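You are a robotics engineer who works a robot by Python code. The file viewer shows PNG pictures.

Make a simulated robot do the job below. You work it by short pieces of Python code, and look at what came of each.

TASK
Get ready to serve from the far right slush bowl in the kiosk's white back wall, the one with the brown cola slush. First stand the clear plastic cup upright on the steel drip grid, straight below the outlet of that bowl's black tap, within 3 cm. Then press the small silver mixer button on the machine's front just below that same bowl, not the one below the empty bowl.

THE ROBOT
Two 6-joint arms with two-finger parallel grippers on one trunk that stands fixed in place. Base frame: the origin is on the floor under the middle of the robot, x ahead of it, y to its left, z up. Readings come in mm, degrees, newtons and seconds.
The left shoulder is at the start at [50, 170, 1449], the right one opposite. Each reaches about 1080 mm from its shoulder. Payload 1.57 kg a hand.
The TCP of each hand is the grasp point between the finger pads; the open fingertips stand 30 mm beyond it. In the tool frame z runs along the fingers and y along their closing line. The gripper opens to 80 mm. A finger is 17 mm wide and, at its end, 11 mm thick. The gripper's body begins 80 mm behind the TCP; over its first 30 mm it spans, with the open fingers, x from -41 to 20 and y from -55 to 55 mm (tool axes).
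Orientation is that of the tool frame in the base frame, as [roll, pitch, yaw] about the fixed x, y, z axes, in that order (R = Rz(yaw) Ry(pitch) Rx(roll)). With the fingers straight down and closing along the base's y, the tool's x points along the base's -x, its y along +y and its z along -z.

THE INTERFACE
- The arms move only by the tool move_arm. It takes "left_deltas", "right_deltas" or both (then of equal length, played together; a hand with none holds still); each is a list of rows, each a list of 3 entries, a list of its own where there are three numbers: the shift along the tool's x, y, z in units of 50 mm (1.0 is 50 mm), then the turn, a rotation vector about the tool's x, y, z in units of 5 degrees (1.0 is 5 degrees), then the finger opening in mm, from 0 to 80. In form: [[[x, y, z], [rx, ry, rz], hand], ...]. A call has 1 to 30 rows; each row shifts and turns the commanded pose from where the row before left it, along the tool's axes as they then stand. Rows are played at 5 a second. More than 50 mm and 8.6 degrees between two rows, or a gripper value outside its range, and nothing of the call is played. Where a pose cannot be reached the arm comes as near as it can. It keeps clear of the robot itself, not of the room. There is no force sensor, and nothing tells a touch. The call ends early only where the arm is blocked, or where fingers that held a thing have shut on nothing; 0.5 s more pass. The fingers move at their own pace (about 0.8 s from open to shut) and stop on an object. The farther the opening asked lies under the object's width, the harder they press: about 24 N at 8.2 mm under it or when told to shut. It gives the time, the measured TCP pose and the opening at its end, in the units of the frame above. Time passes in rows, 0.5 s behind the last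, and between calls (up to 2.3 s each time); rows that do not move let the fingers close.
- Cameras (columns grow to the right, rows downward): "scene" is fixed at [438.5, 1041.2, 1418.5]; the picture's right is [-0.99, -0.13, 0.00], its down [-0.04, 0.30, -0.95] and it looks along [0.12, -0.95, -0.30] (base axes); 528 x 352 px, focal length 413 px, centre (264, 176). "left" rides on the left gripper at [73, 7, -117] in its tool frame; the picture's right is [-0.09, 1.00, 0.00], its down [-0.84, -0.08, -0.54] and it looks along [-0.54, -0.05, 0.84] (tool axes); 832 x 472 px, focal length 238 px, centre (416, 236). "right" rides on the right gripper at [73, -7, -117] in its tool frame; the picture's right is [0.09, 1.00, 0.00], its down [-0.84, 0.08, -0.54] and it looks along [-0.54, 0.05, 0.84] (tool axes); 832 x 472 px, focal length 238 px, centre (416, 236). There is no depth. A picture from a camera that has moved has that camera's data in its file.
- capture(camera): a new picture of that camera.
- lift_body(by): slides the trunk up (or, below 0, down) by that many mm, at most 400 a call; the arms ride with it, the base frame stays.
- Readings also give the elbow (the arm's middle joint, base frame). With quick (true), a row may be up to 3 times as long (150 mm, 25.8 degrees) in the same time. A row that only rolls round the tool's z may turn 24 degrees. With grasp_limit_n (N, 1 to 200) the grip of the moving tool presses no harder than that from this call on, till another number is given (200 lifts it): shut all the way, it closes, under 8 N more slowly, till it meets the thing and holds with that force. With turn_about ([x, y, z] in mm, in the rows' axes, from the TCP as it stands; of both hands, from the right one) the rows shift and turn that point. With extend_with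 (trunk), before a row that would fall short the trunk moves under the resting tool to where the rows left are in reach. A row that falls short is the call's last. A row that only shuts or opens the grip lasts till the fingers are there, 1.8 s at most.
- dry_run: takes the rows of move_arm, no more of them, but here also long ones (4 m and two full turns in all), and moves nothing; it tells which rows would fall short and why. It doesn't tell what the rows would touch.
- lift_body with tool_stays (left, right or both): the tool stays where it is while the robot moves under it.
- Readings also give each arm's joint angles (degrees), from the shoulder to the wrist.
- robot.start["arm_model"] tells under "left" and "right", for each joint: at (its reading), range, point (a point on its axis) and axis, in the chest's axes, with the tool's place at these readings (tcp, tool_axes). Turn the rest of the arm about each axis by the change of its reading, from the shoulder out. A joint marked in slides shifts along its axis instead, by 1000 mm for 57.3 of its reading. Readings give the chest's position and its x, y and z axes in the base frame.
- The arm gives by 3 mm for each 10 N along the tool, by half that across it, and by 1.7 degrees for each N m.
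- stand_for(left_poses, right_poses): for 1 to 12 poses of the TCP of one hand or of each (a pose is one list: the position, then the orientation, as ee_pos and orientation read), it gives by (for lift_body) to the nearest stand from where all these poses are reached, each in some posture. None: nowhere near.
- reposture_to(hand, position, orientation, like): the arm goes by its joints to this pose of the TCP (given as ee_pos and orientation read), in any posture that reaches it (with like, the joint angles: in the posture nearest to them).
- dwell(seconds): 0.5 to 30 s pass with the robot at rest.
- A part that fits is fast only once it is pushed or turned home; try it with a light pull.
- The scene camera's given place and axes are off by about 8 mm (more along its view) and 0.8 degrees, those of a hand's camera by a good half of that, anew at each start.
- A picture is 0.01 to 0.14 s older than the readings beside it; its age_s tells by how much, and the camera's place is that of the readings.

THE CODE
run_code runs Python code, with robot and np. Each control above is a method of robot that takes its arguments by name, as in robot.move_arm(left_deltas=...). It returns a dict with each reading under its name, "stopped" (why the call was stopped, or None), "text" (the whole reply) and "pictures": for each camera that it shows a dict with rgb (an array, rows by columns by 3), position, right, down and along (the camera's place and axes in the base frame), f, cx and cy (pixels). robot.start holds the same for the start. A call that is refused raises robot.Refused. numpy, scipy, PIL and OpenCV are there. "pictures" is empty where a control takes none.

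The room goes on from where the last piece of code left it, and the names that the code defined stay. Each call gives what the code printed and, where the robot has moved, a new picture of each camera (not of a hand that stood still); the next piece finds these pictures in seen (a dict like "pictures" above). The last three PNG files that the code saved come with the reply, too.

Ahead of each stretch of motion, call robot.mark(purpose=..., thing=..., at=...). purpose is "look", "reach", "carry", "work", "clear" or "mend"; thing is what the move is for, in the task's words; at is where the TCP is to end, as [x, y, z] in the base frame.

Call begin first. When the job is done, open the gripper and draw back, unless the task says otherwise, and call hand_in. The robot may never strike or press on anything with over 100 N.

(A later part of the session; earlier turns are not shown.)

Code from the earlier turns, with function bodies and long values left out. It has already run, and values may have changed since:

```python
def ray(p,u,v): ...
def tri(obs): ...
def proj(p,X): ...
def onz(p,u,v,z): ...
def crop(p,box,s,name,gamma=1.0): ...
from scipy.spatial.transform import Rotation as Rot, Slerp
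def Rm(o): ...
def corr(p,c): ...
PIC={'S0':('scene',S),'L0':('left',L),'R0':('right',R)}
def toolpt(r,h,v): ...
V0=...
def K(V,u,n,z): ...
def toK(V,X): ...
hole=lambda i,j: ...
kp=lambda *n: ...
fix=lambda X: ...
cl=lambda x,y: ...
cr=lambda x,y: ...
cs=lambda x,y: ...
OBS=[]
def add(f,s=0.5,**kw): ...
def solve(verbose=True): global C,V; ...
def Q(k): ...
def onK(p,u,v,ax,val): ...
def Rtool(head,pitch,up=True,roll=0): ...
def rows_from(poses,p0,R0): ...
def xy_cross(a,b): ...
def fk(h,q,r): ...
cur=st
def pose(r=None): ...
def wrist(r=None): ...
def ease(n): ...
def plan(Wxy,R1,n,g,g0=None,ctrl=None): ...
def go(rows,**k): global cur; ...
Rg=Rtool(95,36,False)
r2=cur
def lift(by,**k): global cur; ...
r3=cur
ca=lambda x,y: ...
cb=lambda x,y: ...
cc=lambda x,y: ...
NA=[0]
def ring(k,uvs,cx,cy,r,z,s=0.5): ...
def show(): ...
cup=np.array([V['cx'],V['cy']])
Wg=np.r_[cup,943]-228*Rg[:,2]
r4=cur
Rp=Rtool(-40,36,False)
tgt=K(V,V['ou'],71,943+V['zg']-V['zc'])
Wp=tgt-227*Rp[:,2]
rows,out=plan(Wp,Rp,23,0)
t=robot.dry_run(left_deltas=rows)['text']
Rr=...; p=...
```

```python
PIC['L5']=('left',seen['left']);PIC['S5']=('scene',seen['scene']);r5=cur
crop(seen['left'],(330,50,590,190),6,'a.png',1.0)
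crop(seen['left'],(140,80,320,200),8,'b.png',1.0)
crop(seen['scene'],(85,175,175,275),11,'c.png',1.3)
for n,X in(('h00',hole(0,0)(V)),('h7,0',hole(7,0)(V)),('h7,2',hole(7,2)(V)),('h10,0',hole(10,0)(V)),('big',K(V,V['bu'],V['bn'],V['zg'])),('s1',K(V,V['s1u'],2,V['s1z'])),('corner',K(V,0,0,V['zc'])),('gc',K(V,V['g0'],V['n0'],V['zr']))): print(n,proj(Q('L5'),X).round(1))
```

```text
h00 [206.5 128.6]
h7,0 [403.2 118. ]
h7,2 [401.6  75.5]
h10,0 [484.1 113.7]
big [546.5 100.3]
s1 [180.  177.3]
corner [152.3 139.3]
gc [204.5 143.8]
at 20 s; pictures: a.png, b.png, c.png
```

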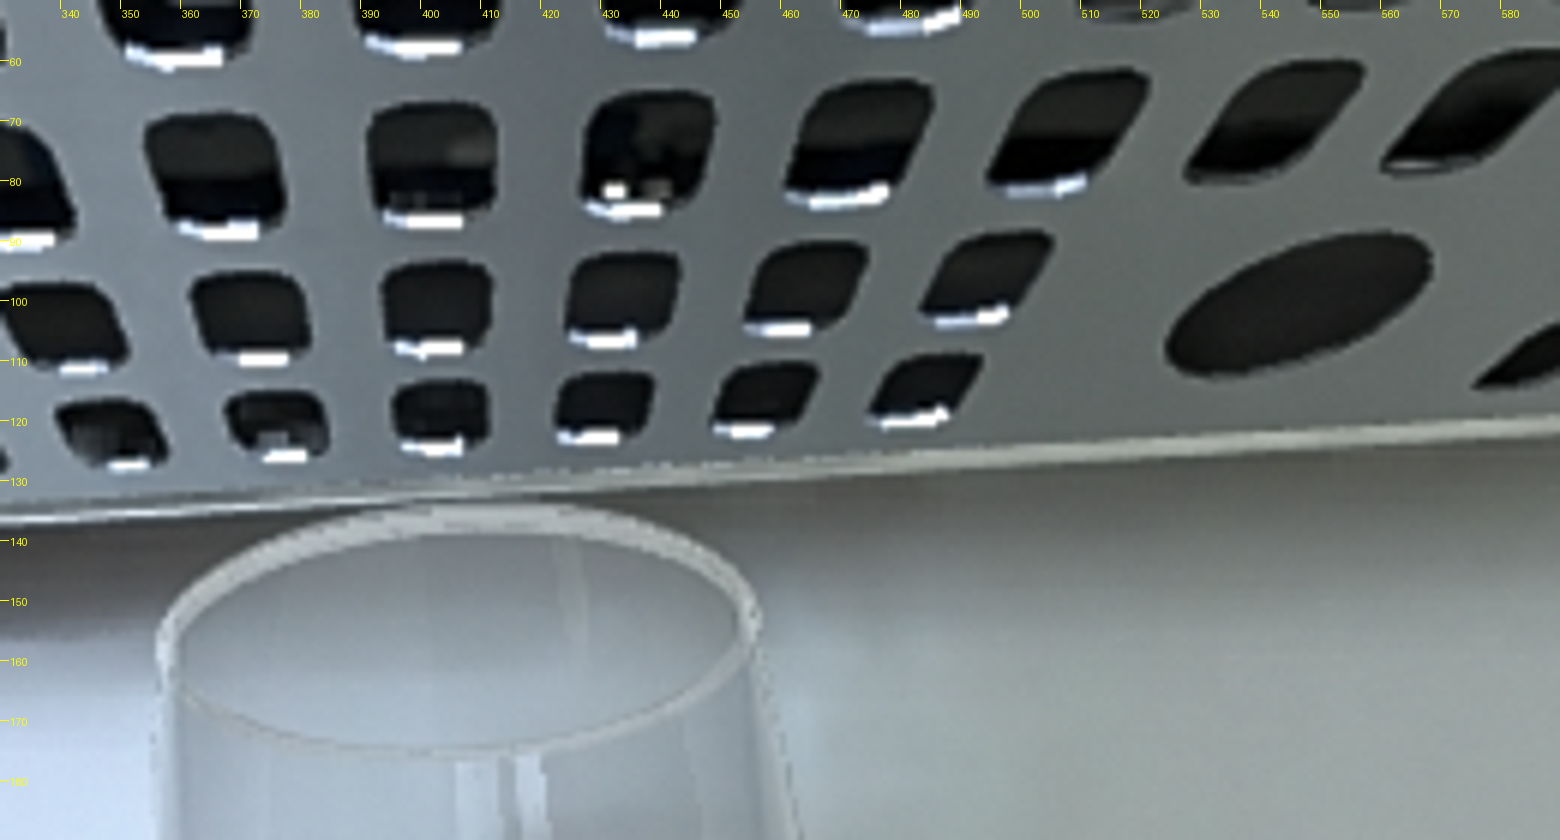

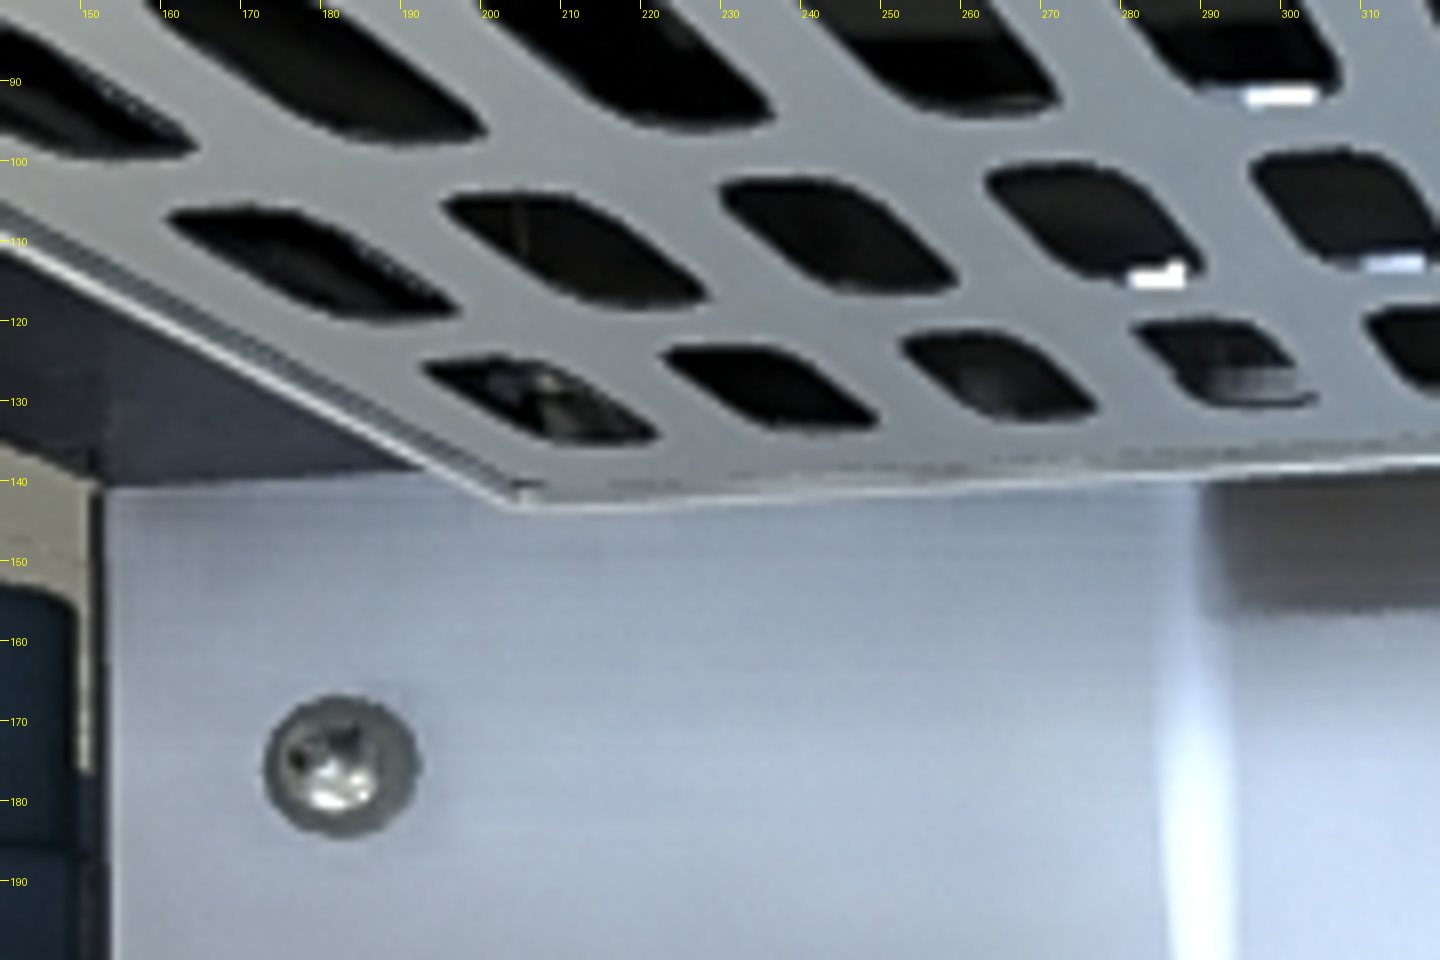

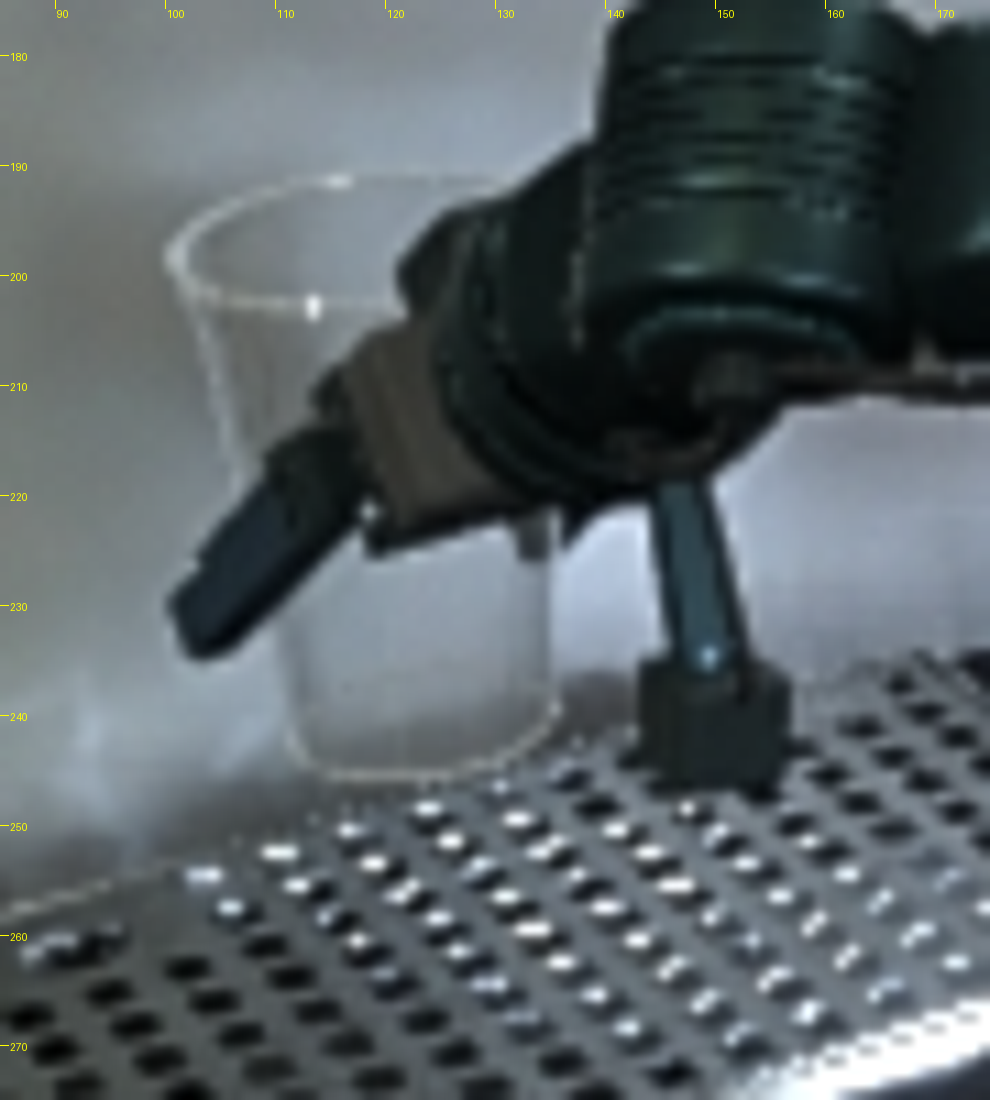

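```python
ca=lambda x,y:(330+x/6,50+y/6); cb=lambda x,y:(140+x/8,80+y/8)
add(hole(0,0),.8,L5=cb(541,402));add(hole(7,0),.8,L5=ca(440,417));add(hole(7,2),1,L5=ca(432,166));add(hole(10,0),.8,L5=ca(924,390));add(kp('bu','bn','zg'),1,L5=ca(1296,310))
add(kp('s1u',2,'s1z'),1,L5=cb(341,766));add(kp(0,0,'zc'),1,L5=cb(104,489));add(kp('g0','n0','zr'),1,L5=cb(512,514))
show()
p,Rr=pose();dz=(V['zg']-V['zc'])-(p[2]-r4['left_ee_pos'][2]);print(dz,toK(V,p+7*Rr[:,2]))
robot.mark(purpose='carry',thing='clear plastic cup',at=(p+[0,0,dz]).round(0).tolist())
lift(dz-0.5)
```

```text
{'ox': 807.2, 'oy': -41.9, 'yaw': 45.2, 'zc': 899.0, 'zg': 933.3, 'hu': 105.0, 'hn': 72.7, 'du': 16.3, 'dn': 17.3, 'g0': 89.4, 'g1': 513.8, 'n0': 56.0, 'n1': 227.6, 'zr': 933.4, 'bu': 300.9, 'bn': 83.0, 's1u': 25.4, 's1z': 933.4, 's2u': 24.7, 's2z': 1217.7, 'ou': 217.7, 'on': 50.3, 'oz': 1215.6, 'Bu': 244.3, 'Bn': -14.6, 'Bz': 1175.1, 'Cu': 375.5, 'o2u': 397.8, 'pu': 193.2, 'pn': -32.1, 'pz': 1205.4, 'cx': 453.1, 'cy': 433.4, 'rb': 29.3, 'zb': 901.2, 'rt': 42.5, 'zt': 1018.2}
{'scene': [-6.5, -5.63, -6.23, 0.04, -0.03, -0.26], 'left': [3.45, -3.01, 5.29, 0.11, -0.04, -0.15], 'right': [-0.47, -0.59, 3.96, -0.18, 0.09, 0.18]}
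rms 0.48551031816196427
  big S3 [327.  316.5] [-1.4  0.5]
-24.61045584140311 [ 218.71771934   72.56342538 1001.90530251]
None
clock: 20.7
left_ee_pos: [906.3, 168.6, 982.4]
left_orientation: [180.0, 54.2, 140.1]
left_opening: 66.9
left_joint angles: [8.9, 0.0, 8.9, 9.7, 46.2, -57.6, -62.9]
left_elbow: [668.3, 266.7, 1115.0]
right_ee_pos: [792.8, -170.4, 891.8]
right_orientation: [-180.0, -0.1, 179.9]
right_opening: 79.9
right_joint angles: [0.0, 0.0, 8.5, 11.1, 0.0, -90.0, 0.0]
right_elbow: [689.8, -169.1, 1112.6]
trunk travel left (down, up): [-618.0, 352.0]
chest position: [2.0, 0.1, 1111.6]
chest axes: [[1.0, 0.0, -0.0017], [0.0, 1.0, -0.0001], [0.0017, 0.0001, 1.0]]
at 21 s; pictures: scene, right, left
```

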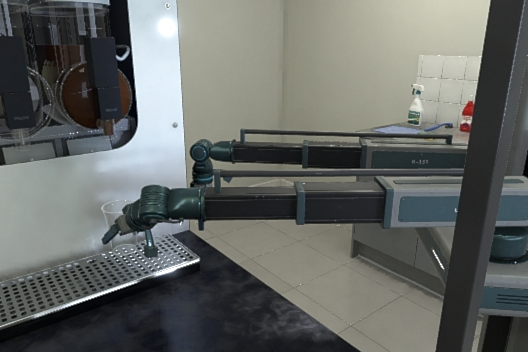

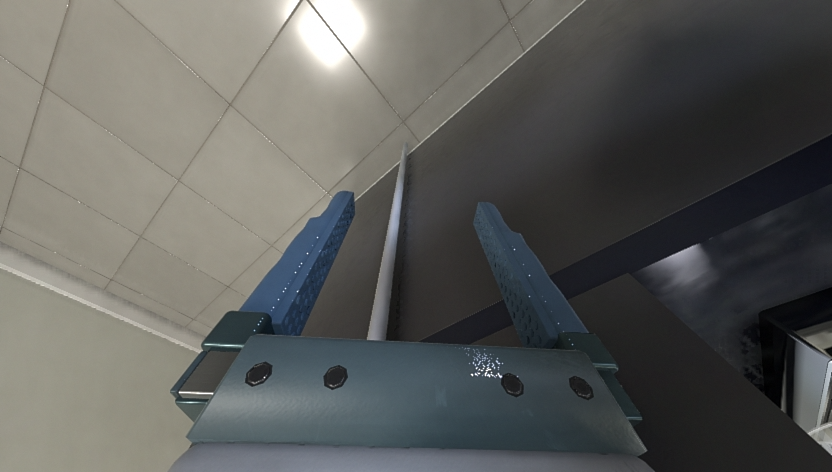

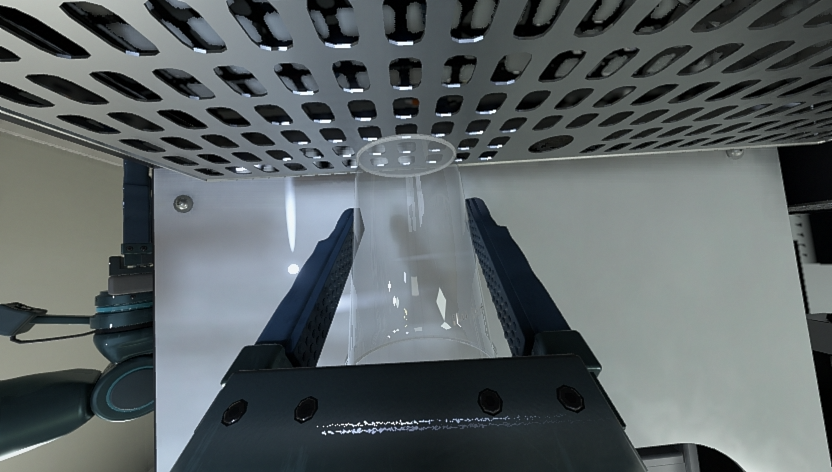

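```python
PIC['L6']=('left',seen['left']);r6=cur
robot.mark(purpose='clear',thing='clear plastic cup',at=cur['left_ee_pos'])
go([[[0,0,0],[0,0,0],80]])
c1=lambda x,y:(220+x/7,185+y/7)
print('panel edge',onK(Q('L1'),*c1(185,383),0,V['pu']),onK(Q('L1'),*c1(296,163),0,V['pu']))
print(onK(Q('L0'),338.7,365,0,V['pu']),onK(Q('L0'),352.3,334.5,0,V['pu']))
print('sill',[onK(Q('L1'),*c1(*x),1,0).round(1) for x in((450,208),(600,268),(1030,445))],[onK(Q('L0'),*x,1,0).round(1) for x in((380,342),(392,347.5))],onK(Q('L5'),640,418,1,0))
crop(PIC['L5'][1],(610,395,810,472),7,'a.png',0.8)
```

```text
None
clock: 21.9
left_ee_pos: [906.5, 168.6, 982.1]
left_orientation: [179.9, 54.1, 140.2]
left_opening: 80.1
left_joint angles: [8.9, 0.0, 8.9, 9.7, 46.1, -57.6, -62.8]
left_elbow: [668.3, 266.7, 1115.0]
right_ee_pos: [792.9, -170.4, 891.7]
right_orientation: [-180.0, -0.1, 179.9]
right_opening: 79.9
right_joint angles: [0.0, 0.0, 8.5, 11.1, 0.0, -90.0, 0.0]
right_elbow: [689.8, -169.1, 1112.6]
left joints allow a turn about the tool's z of: [110.0, -230.0]
trunk travel left (down, up): [-618.0, 352.0]
chest position: [2.1, 0.1, 1111.5]
chest axes: [[1.0, 0.0, -0.0018], [0.0, 1.0, -0.0001], [0.0018, 0.0001, 1.0]]
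panel edge [ 193.23571214  -32.04302896 1205.53764153] [ 193.23571214  -14.26435707 1171.20828199]
[ 193.23571214  -29.3833093  1199.08173537] [ 193.23571214  -14.26421372 1170.61870325]
sill [array([ 211.2,    0. , 1175.8]), array([ 239.8,    0. , 1175.2]), array([ 357.4,    0. , 1173.9])] [array([ 222.3,    0. , 1174.9]), array([ 239.3,    0. , 1174.7])] [ 4.08061009e+02 -2.84217094e-14  1.17238616e+03]
at 22 s; pictures: scene, left, a.png
```

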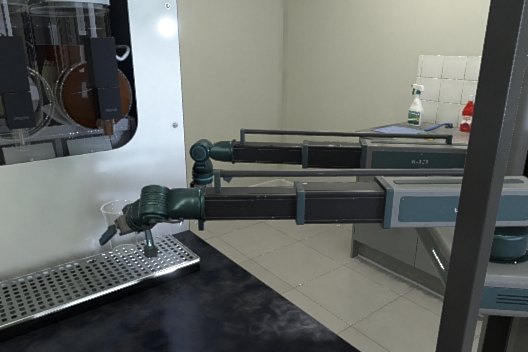

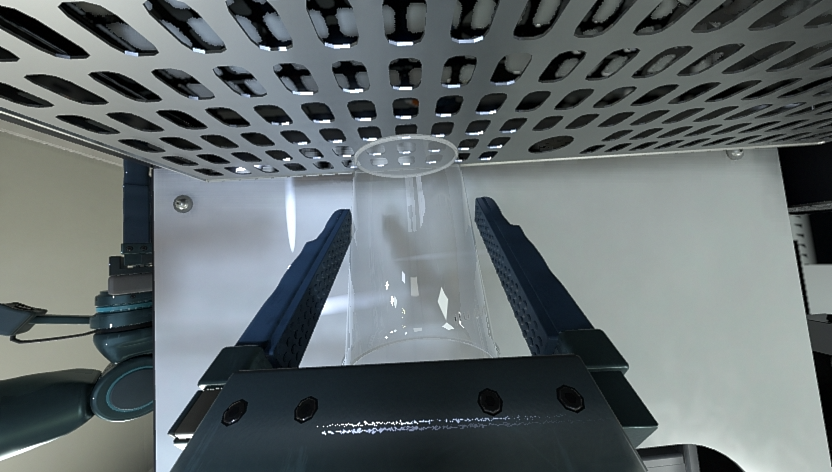

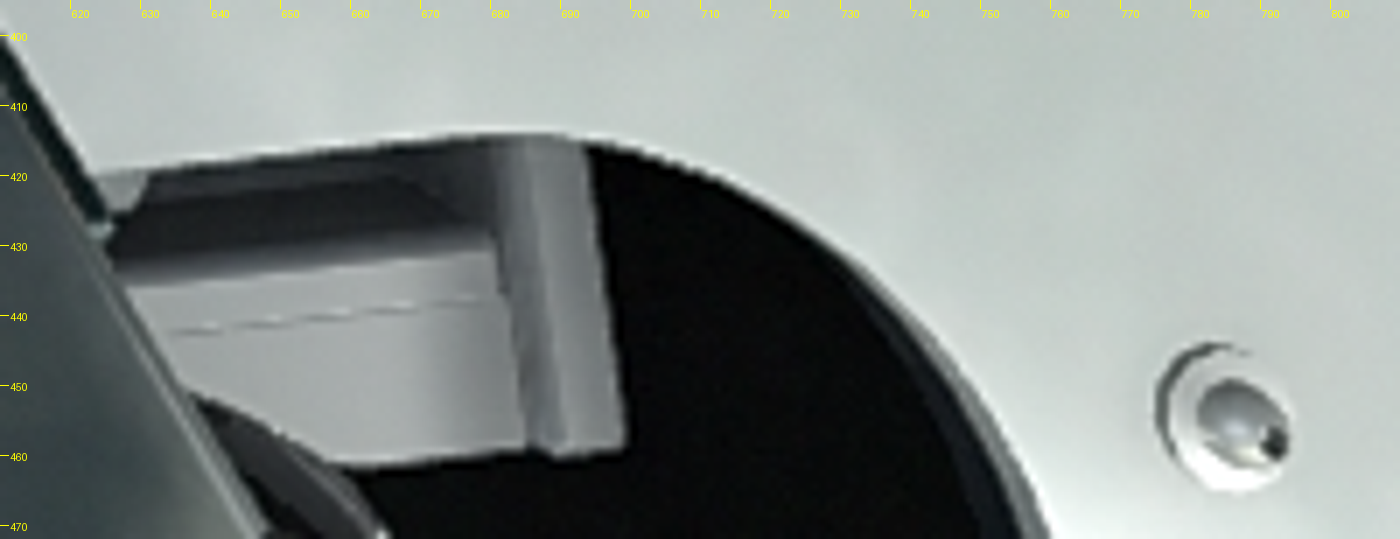

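```python
PIC['L7']=('left',seen['left']);r7=cur
cupK=np.array([219.6,72.5]);cupB=K(V,*cupK,0)[:2]
Rb=Rtool(V['yaw']-90,25,False)@Rot.from_euler('x',20,degrees=True).as_matrix()
def handpts(g):
    P=[[x,s*(g/2+y),z] for x in(-8.5,0,8.5) for s in(-1,1) for y in(0,7,14) for z in np.linspace(-80,30,23)]
    P+=[[x,y,z] for x in(-20,0,20) for y in np.linspace(-42,42,9) for z in(-80,-95,-110)]
    P+=[[-41,y,z] for y in(-16,0,16) for z in(-80,-110)]
    return np.array(P)
def cupclear(p,Rr,g):
    X=p+handpts(g)@Rr.T;h=X[:,2]-V['zg'];r=np.where(h>105,44,31+0.085*h)
    return np.hypot(np.maximum(np.linalg.norm(X[:,:2]-cupB,axis=1)-r,0),np.maximum(h-120,0)).min()
p0,R0=pose();W0=wrist();T0=(p0+30*R0[:,2])[:2];back=-R0[:2,2]/np.linalg.norm(R0[:2,2])
T3=K(V,294,126,0)[:2];T1=T0+75*back;T2=T0+110*back
sl=Slerp([0,1],Rot.from_matrix([R0,Rb]));out=[]
sm=lambda x:(lambda t:3*t*t-2*t**3)(np.clip(x,0,1))
for s in np.arange(1,13)/12:
    s=s**1.25
    T=(1-s)**3*T0+3*s*(1-s)**2*T1+3*s*s*(1-s)*T2+s**3*T3
    Rr=sl(sm((s-.25)/.75)).as_matrix();W=np.r_[T-250*Rr[:2,2],W0[2]]
    out.append((W+220*Rr[:,2],Rr,80*(1-sm((s-.45)/.45))))
rows=rows_from(out,p0,R0)
cl_=[round(min(cupclear(*o),cupclear(o[0],o[1],80))) for o in out];print(cl_)
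t=robot.dry_run(left_deltas=rows)['text'];print(t)
CP=np.array([5.0,6.0,29.7])
Bt=K(V,V['Bu'],V['Bn'],V['Bz']);Pb=Bt-Rb@CP;Wb=Pb-220*Rb[:,2];print(Pb,Wb)
if 'fall short' not in t and min(cl_)>=4:
    robot.mark(purpose='clear',thing='clear plastic cup',at=out[-1][0].round(0).tolist())
    go(rows,grasp_limit_n=20)
    p,Rr=pose();c=min(cupclear(p+[0,0,z],Rr,cur['left_opening']) for z in range(0,150,5));print('clear on lift',c)
    if c>15 and cur['stopped'] is None:
        robot.mark(purpose='reach',thing='silver mixer button below the cola bowl',at=Pb.round(0).tolist())
        lift(Pb[2]-p[2])
```

```text
[5, 5, 7, 12, 18, 25, 30, 30, 31, 32, 33, 32]
every row is in reach
[ 975.25669744  141.88322646 1192.24741515] [ 895.4122609   327.33280229 1279.61629278]
None
clock: 24.8
left_ee_pos: [914.4, 281.7, 1022.8]
left_orientation: [-159.8, 65.1, 135.2]
left_opening: 23.7
left_joint angles: [20.8, 0.0, 12.1, 12.9, 66.7, -87.7, -80.0]
left_elbow: [738.3, 433.2, 1113.0]
right_ee_pos: [792.9, -170.1, 891.7]
right_orientation: [-180.0, -0.1, 179.9]
right_opening: 79.9
right_joint angles: [0.0, 0.0, 8.5, 11.1, 0.0, -90.0, 0.0]
right_elbow: [689.9, -170.9, 1114.5]
left joints allow a turn about the tool's z of: [90.0, -250.0]
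trunk travel left (down, up): [-618.0, 352.0]
chest position: [2.1, 0.4, 1111.5]
chest axes: [[1.0, 0.0, -0.0018], [0.0, 1.0, -0.0004], [0.0018, 0.0004, 1.0]]
clear on lift 33.585500806691414
None
clock: 27.3
left_ee_pos: [914.2, 281.9, 1193.0]
left_orientation: [-159.4, 65.0, 135.5]
left_opening: 0.0
left_joint angles: [20.8, 0.0, 12.1, 12.9, 66.7, -87.9, -79.9]
left_elbow: [740.1, 430.7, 1281.4]
right_ee_pos: [793.9, -170.1, 1059.4]
right_orientation: [-180.0, -0.1, 179.9]
right_opening: 79.9
right_joint angles: [0.0, 0.0, 8.5, 11.1, 0.0, -90.0, 0.0]
right_elbow: [690.4, -169.0, 1282.9]
trunk travel left (down, up): [-787.0, 183.0]
chest position: [2.7, -0.5, 1281.2]
chest axes: [[1.0, 0.0, -0.002], [0.0, 1.0, -0.0004], [0.002, 0.0004, 1.0]]
at 27 s; pictures: scene, right, left
```

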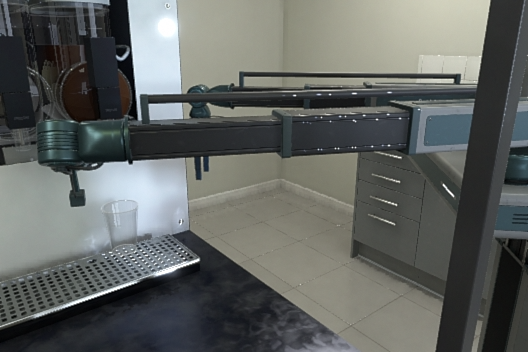

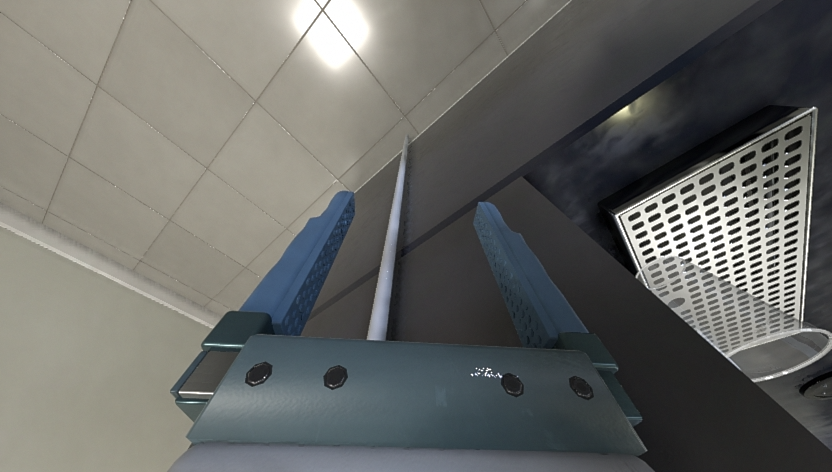

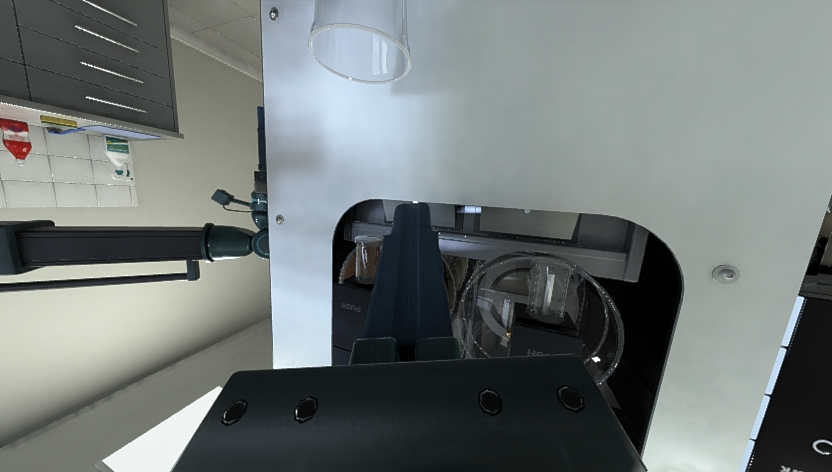

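```python
PIC['L8']=('left',seen['left']);PIC['S8']=('scene',seen['scene']);PIC['R8']=('right',seen['right']);r8=cur
crop(seen['left'],(335,185,465,295),10,'a.png',0.7)
crop(seen['left'],(470,190,600,330),8,'b.png',0.7)
crop(seen['left'],(260,0,420,95),9,'c.png',1.3)
for n,X in(('B',Bt),('C',K(V,V['Cu'],V['Bn'],V['Bz'])),('o',K(V,V['ou'],V['on'],V['oz'])),('o2',K(V,V['o2u'],V['on'],V['oz'])),('s2',K(V,V['s2u'],2,V['s2z'])),('tip',toolpt(cur,'left',[8.5,0,30]))): print(n,proj(Q('L8'),X).round(1))
print(toK(V,Q('L8')['position']))
```

```text
B [416.7 200.9]
C [528.6 209.3]
o [371.  236.3]
o2 [557.4 261.8]
s2 [279.2 218.7]
tip [411.9 202.4]
[ 351.32106426  275.09121004 1169.49482539]
at 27 s; pictures: a.png, b.png, c.png
```

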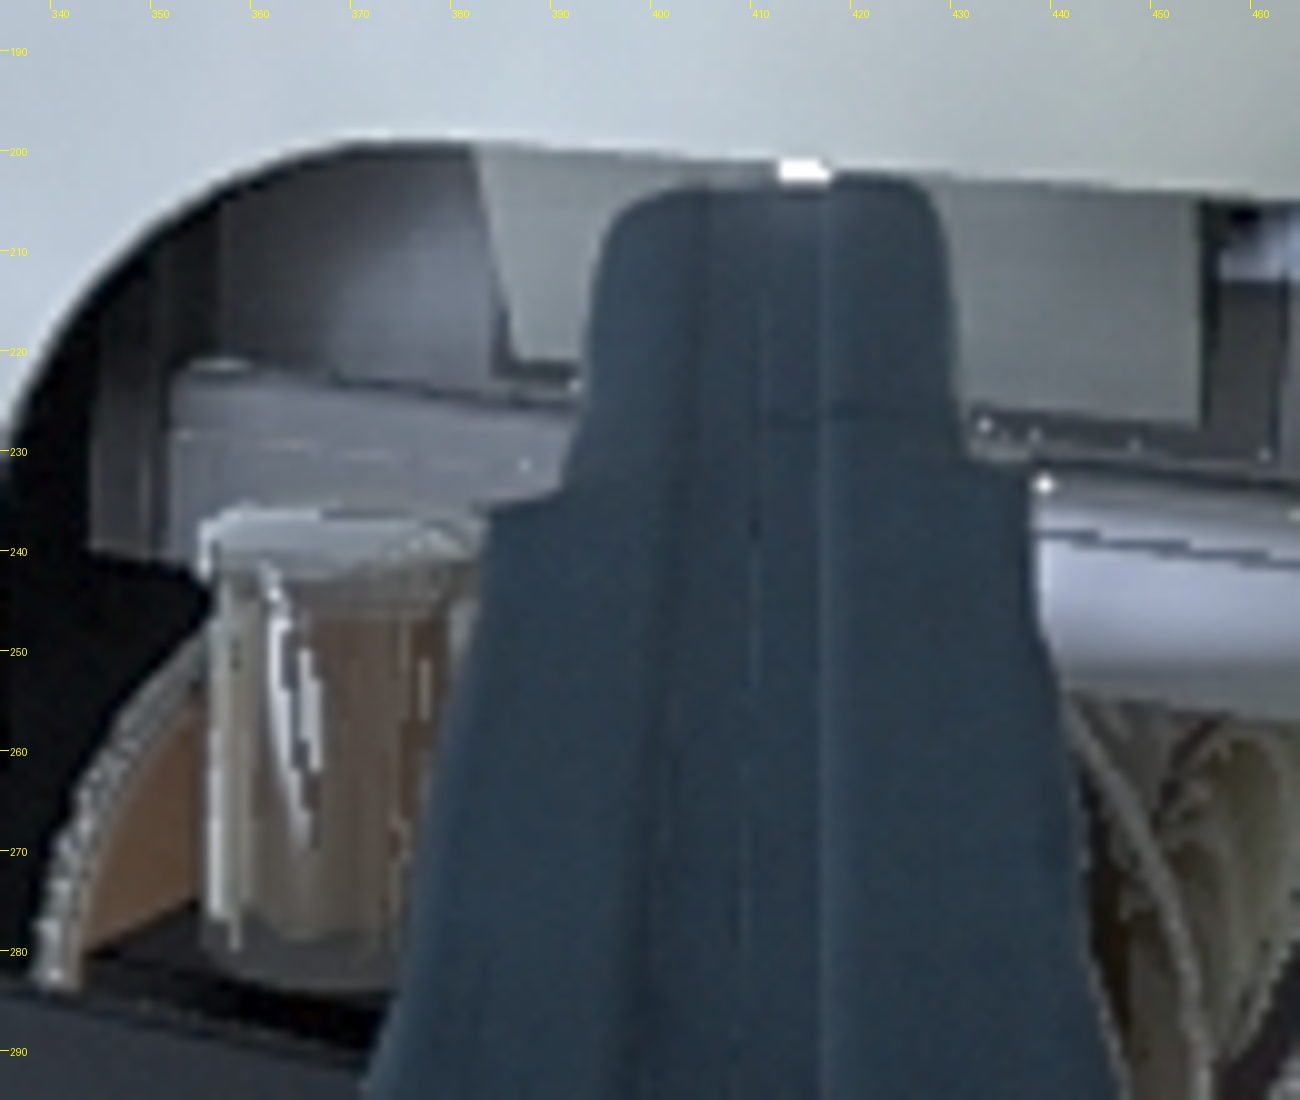

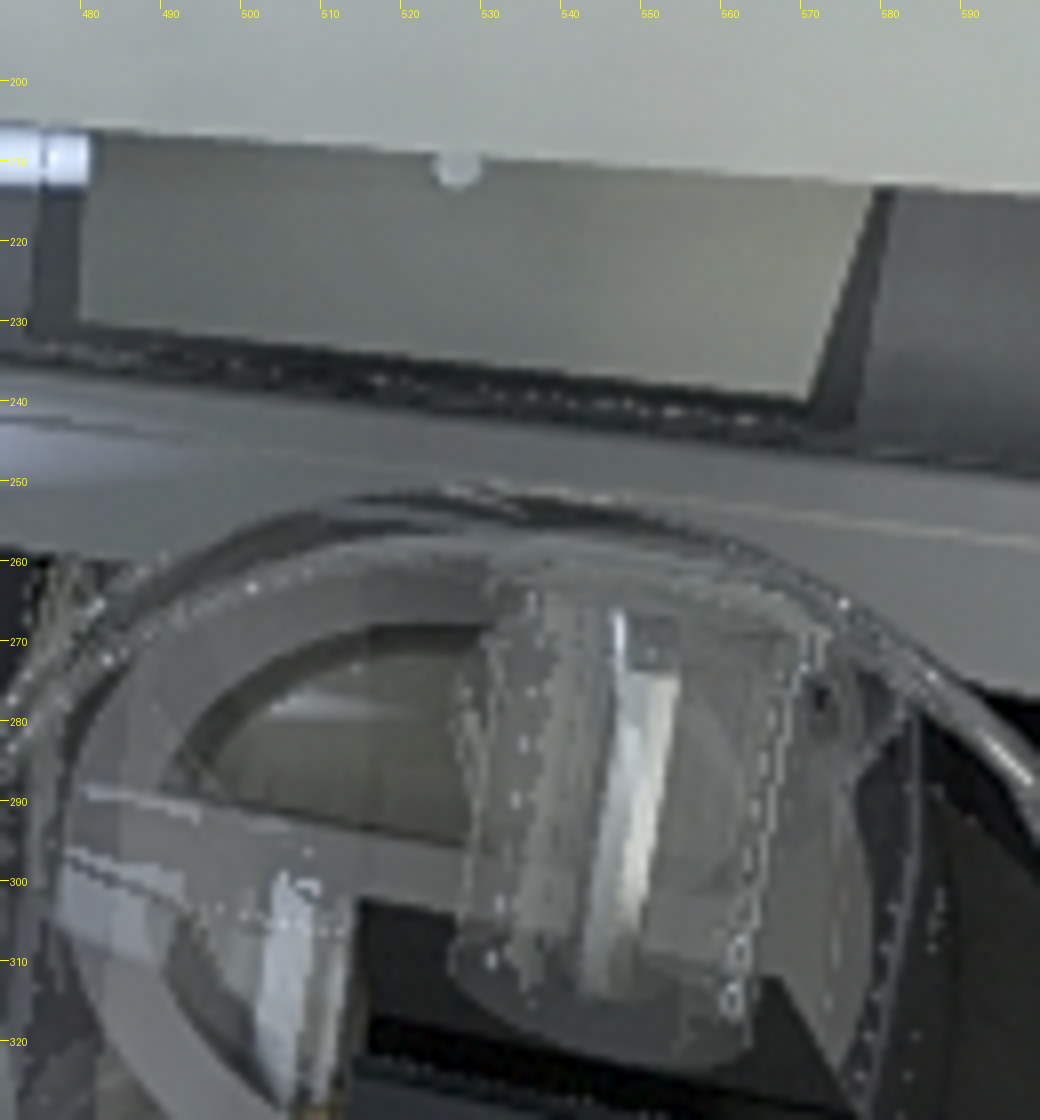

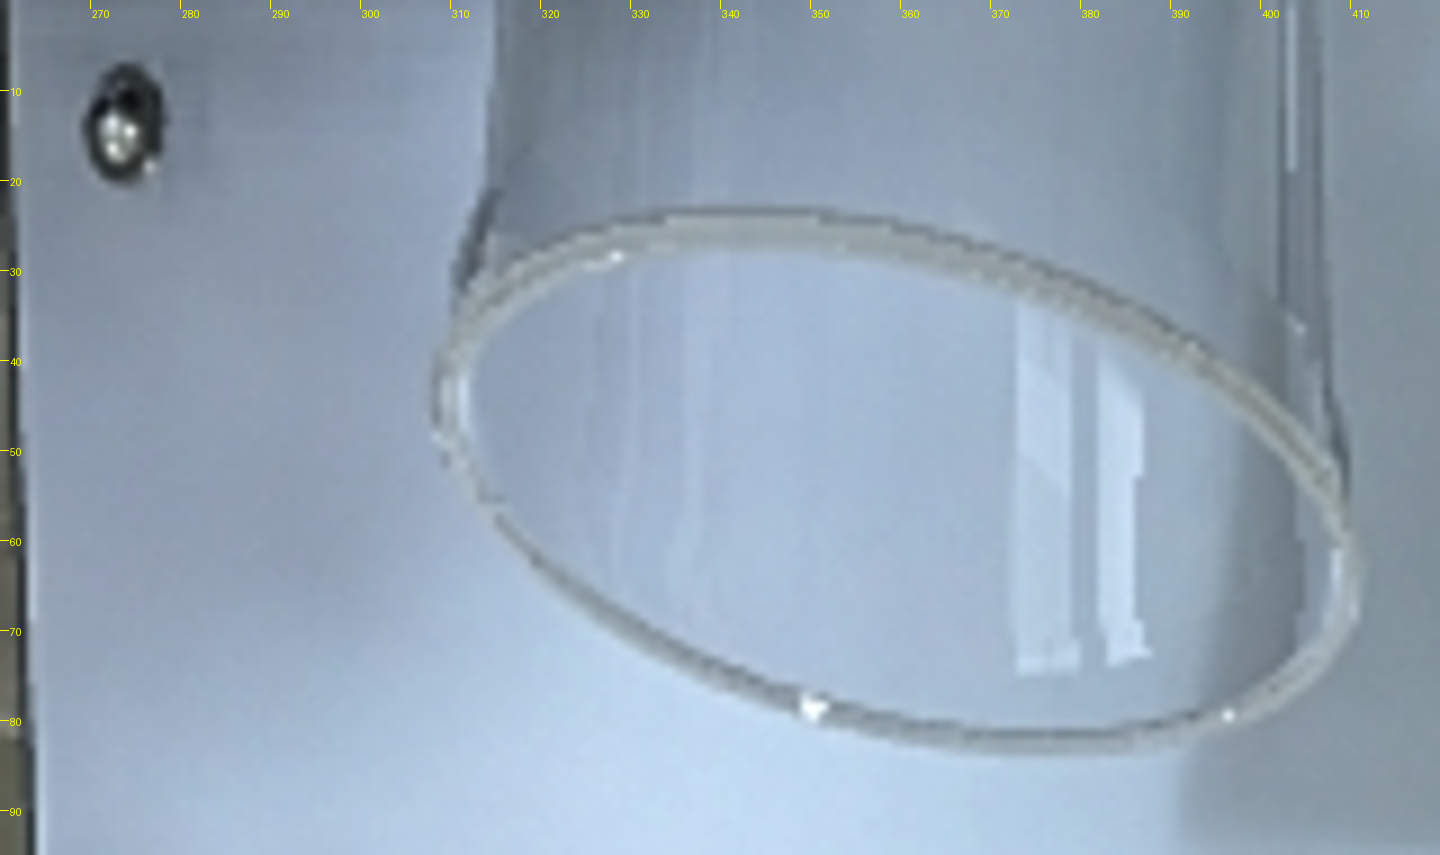

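```python
ca=lambda x,y:(335+x/10,185+y/10); cb=lambda x,y:(470+x/8,190+y/8); cc=lambda x,y:(260+x/9,y/9)
add(kp('Bu','Bn','Bz'),.6,L8=ca(803,168));add(kp('Cu','Bn','Bz'),L8=cb(458,164))
add(kp('ou','on','oz'),1,L8=ca(350,538));add(kp('o2u','on','oz'),1,L8=cb(655,590))
add(kp('pu','pn','pz'),.7,L8=ca(513,357));add(kp('s1u',2,'s1z'),1,L8=cc(124,124));add(kp('s2u',2,'s2z'),1,L8=(280,219.5))
V0.update(p2u=425,p3u=295,s3u=575,sill=1174,tilt=27,qx=909,qy=165,qz=1052)
add(kp('p2u','pn','pz'),.7,L8=cb(808,398),L1=c1(1093,652));add(kp('p3u','pn','pz'),.7,L8=ca(1198,428),S0=(66.3,140.8))
add(kp('s3u',2,'s2z'),1.2,L8=(725.5,274),L5=(610+1225/7,395+418/7))
def line(k,uv,f,init,s=.6):
    nm=f'_a{NA[0]}';NA[0]+=1;V0[nm]=init;add(lambda V,nm=nm:f(V,V[nm]),s,**{k:uv})
sill=lambda V,t:K(V,t,0,V['sill'])
for k,uv,i in(('L8',ca(550,146),215),('L8',ca(1150,197),290),('L8',cb(700,172),405),('S0',(91.7,152.8),249)): line(k,uv,sill,i)
edge=lambda u:(lambda V,t:K(V,V[u],V['pn']+t*np.tan(np.radians(V['tilt'])),V['pz']-t))
line('L8',ca(474,146),edge('pu'),30);line('L1',c1(296,163),edge('pu'),33);line('L0',(352.3,334.5),edge('pu'),33);line('S0',(112.2,148.5),edge('pu'),33)
line('L8',cb(873,188),edge('p2u'),30);line('L1',c1(1150,514),edge('p2u'),33)
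ring('L8',[cc(*p) for p in((452,400),(770,228),(1345,580),(1060,742),(813,707),(615,250),(1180,340),(620,628),(1230,715))],'qx','qy','rt','qz',0.8)
c5=lambda x,y:(85+x/11,175+y/11)
show()
crop(seen['scene'],(90,190,150,260),14,'a.png',1.3)
crop(seen['right'],(620,240,832,390),6,'b.png',1.0)
print('rim',toK(V,[V['qx'],V['qy'],V['qz']]),'expected rim z',V['zt']-V['zc']+V['zg'])
ti=np.radians(V['tilt']);print('button stands out',(V['Bn']-V['pn'])*np.cos(ti)+(V['Bz']-V['pz'])*np.sin(ti))
p,Rr=pose()
for uv in(ca(*x) for x in((600,250),(625,205),(680,187),(770,180),(860,172),(905,176),(935,205),(950,270))):
    o,d=ray(Q('L8'),*uv);o=Rr.T@(o-p);d=Rr.T@d;print((o+d*(8.5-o[0])/d[0]).round(1))
```

```text
{'ox': 807.1, 'oy': -42.6, 'yaw': 45.1, 'zc': 898.5, 'zg': 933.3, 'hu': 105.2, 'hn': 73.5, 'du': 16.3, 'dn': 17.3, 'g0': 89.6, 'g1': 514.3, 'n0': 56.7, 'n1': 228.5, 'zr': 933.3, 'bu': 301.2, 'bn': 83.8, 's1u': 25.2, 's1z': 933.7, 's2u': 24.6, 's2z': 1217.3, 'ou': 217.0, 'on': 52.4, 'oz': 1217.4, 'Bu': 243.5, 'Bn': -12.6, 'Bz': 1176.2, 'Cu': 374.8, 'o2u': 394.6, 'pu': 193.5, 'pn': -31.4, 'pz': 1205.9, 'cx': 453.4, 'cy': 433.4, 'rb': 29.3, 'zb': 901.2, 'rt': 42.5, 'zt': 1018.3, 'p2u': 424.7, 'p3u': 293.7, 's3u': 533.1, 'sill': 1175.5, 'tilt': 26.3, 'qx': 906.8, 'qy': 165.5, 'qz': 1053.0}
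{'scene': [-6.97, -6.62, -5.72, -0.02, 0.02, -0.15], 'left': [3.08, -2.82, 4.89, 0.14, -0.01, -0.08], 'right': [-0.51, -0.46, 3.3, -0.15, 0.06, 0.18]}
rms 0.5553727830866946
  big S0 [103.7 254.7] [0.6 1. ]
  big S0 [ 22.5 148.3] [1.8 0.1]
  big S3 [327.  316.5] [-1.2  0.5]
  big L8 [273.8  13.8] [ 0.1 -2.1]
  big L5 [785.  454.7] [-0.6  2.6]
rim [ 217.80850629   76.1401424  1052.99854222] expected rim z 1053.1049857452563
button stands out 3.6117334369498693
[  8.5 -10.6  20.9]
[ 8.5 -9.5 27.1]
[ 8.5 -6.  29.1]
[ 8.5 -0.2 29. ]
[ 8.5  5.6 29.1]
[ 8.5  8.5 27.9]
[ 8.5 10.2 23.3]
[ 8.5 10.7 14.4]
at 27 s; pictures: a.png, b.png
```

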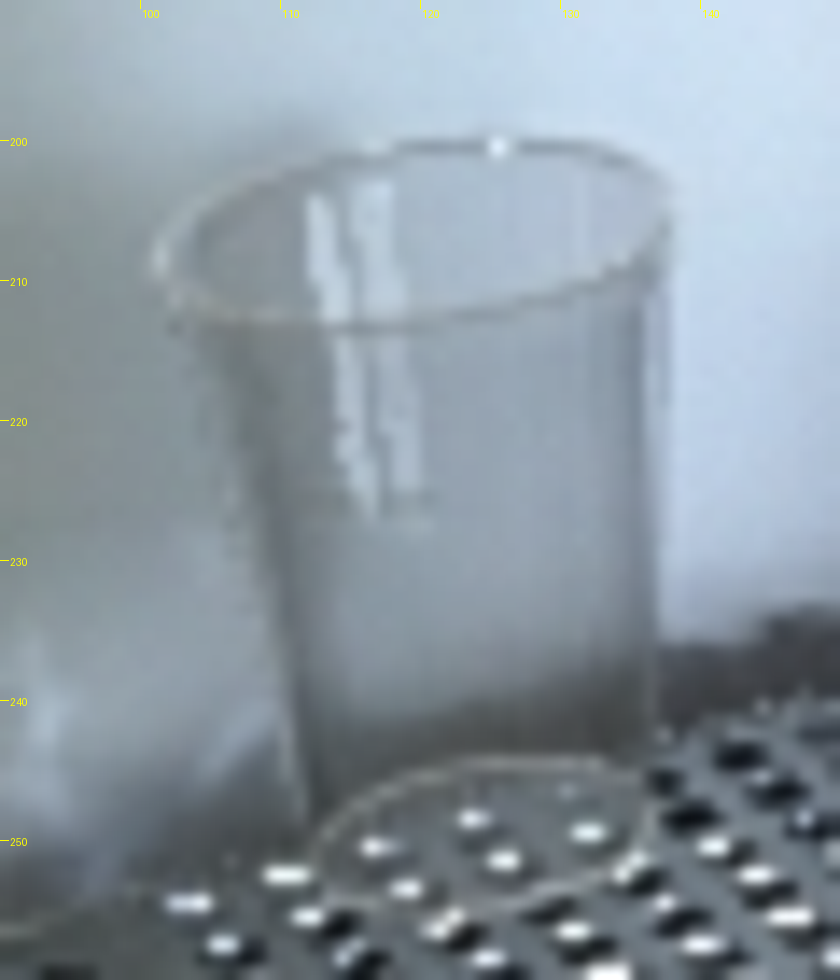

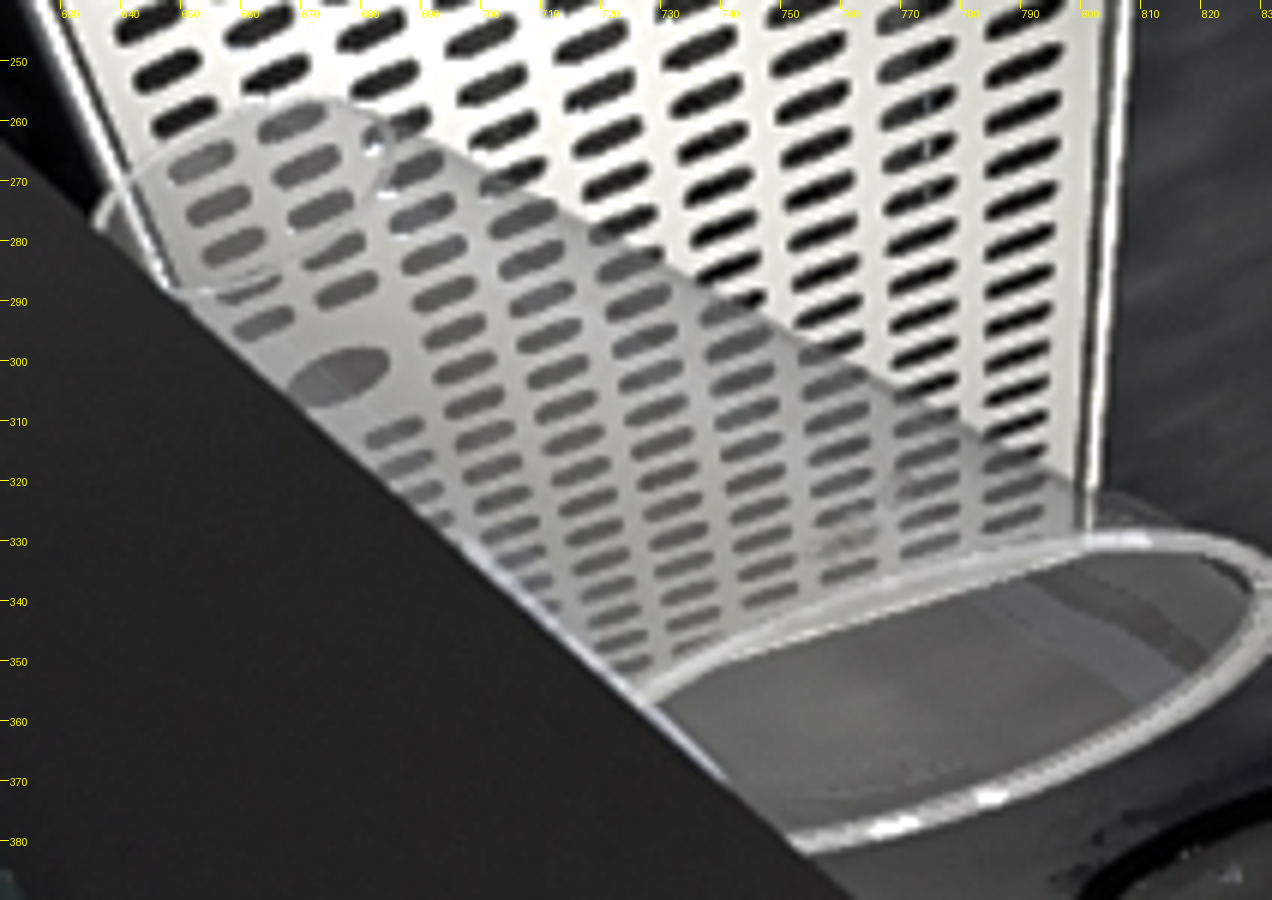

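```python
CP=np.array([7.0,6.3,29.3])
def Rpress(th): return Rtool(V['yaw']-90,th,False)@Rot.from_euler('x',20,degrees=True).as_matrix()
from scipy.optimize import brentq
def tip_pose(X,wz,g=0):
    th=brentq(lambda th:(X-Rpress(th)@(CP+[0,0,220]))[2]-wz,5,45);Rr=Rpress(th);return (X-Rr@CP,Rr,g)
def btn():
    ti=np.radians(V['tilt']);B=K(V,V['Bu'],V['Bn'],V['Bz']);return B,K(V,0,np.cos(ti),np.sin(ti))-K(V,0,0,0)
Bt,Nb=btn()
p0,R0=pose();wz=wrist()[2];X0=p0+R0@CP
X3=Bt+12*Nb;X2=X3-45*Rb[:,2];X1=X0+(X2-X0)*.5
out=[tip_pose((1-s)**3*X0+3*s*(1-s)**2*X1+3*s*s*(1-s)*X2+s**3*X3,wz) for s in ease(9)]
print([toK(V,p+Rr@CP).round(0).tolist() for p,Rr,g in out])
O=K(V,V['ou'],V['on'],V['oz'])
def tapclear(p,Rr,g):
    X=p+handpts(g)@Rr.T;a=np.hypot(np.maximum(np.linalg.norm(X[:,:2]-O[:2],axis=1)-18,0),np.maximum(O[2]-X[:,2],0)).min()
    Y=np.array([toK(V,x) for x in X]);b=np.linalg.norm(np.maximum(np.c_[Y[:,0]-245,Y[:,1]-80,1258-Y[:,2]],0),axis=1).min()
    return round(a),round(b)
tc=[tapclear(*o) for o in out];print(tc)
rows=rows_from(out,p0,R0);t=robot.dry_run(left_deltas=rows)['text'];print(t)
if 'fall short' not in t and np.min(tc)>=6:
    robot.mark(purpose='reach',thing='silver mixer button below the cola bowl',at=out[-1][0].round(0).tolist())
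    go(rows);p,Rr=pose();print(toK(V,p+Rr@CP),toK(V,X3))
```

```text
[[297.0, 121.0, 1176.0], [291.0, 107.0, 1180.0], [283.0, 90.0, 1184.0], [275.0, 70.0, 1188.0], [266.0, 51.0, 1190.0], [258.0, 33.0, 1190.0], [251.0, 17.0, 1188.0], [246.0, 5.0, 1184.0], [244.0, -2.0, 1182.0]]
[(77, 83), (63, 72), (45, 61), (28, 50), (16, 41), (11, 35), (9, 31), (9, 20), (9, 15)]
every row is in reach
None
clock: 29.7
left_ee_pos: [965.8, 148.6, 1199.9]
left_orientation: [-160.0, 67.1, 135.0]
left_opening: 0.0
left_joint angles: [11.4, 0.0, 12.5, 13.2, 68.1, -78.6, -77.4]
left_elbow: [782.9, 318.0, 1281.3]
right_ee_pos: [793.6, -170.1, 1059.9]
right_orientation: [-180.0, -0.1, 179.9]
right_opening: 79.9
right_joint angles: [0.0, 0.0, 8.5, 11.1, 0.0, -90.0, 0.0]
right_elbow: [690.4, -169.0, 1282.9]
left joints allow a turn about the tool's z of: [90.0, -250.0]
trunk travel left (down, up): [-787.0, 183.0]
chest position: [2.7, -0.8, 1281.7]
chest axes: [[1.0, 0.0, -0.0019], [0.0, 1.0, -0.0002], [0.0019, 0.0002, 1.0]]
[ 243.28358625   -2.17447886 1181.89949901] [ 243.54532574   -1.87971003 1181.51007038]
at 30 s; pictures: scene, left
```

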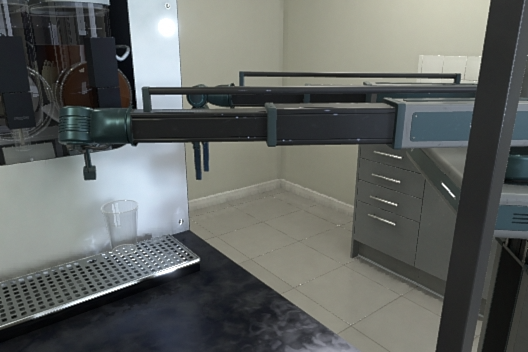

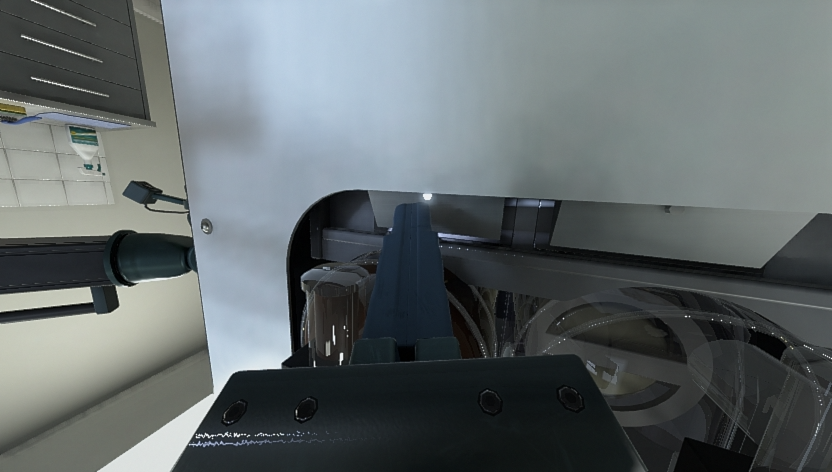

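```python
PIC['L9']=('left',seen['left']);PIC['S9']=('scene',seen['scene']);r9=cur
crop(seen['left'],(355,175,455,240),14,'a.png',0.8)
crop(seen['left'],(490,185,830,290),4,'b.png',0.8)
crop(seen['left'],(190,205,390,305),7,'c.png',0.8)
for n,X in(('B',Bt),('C',K(V,V['Cu'],V['Bn'],V['Bz'])),('o',K(V,V['ou'],V['on'],V['oz'])),('s2',K(V,V['s2u'],2,V['s2z'])),('p',K(V,V['pu'],V['pn'],V['pz'])),('p2',K(V,V['p2u'],V['pn'],V['pz'])),('p3',K(V,V['p3u'],V['pn'],V['pz']))): print(n,proj(Q('L9'),X).round(1))
```

```text
B [425.8 195.9]
C [673.1 209.9]
o [331.8 276.5]
s2 [206.1 226.7]
p [375.3 227.7]
p2 [758.4 270.7]
p3 [498.3 241.5]
at 30 s; pictures: a.png, b.png, c.png
```

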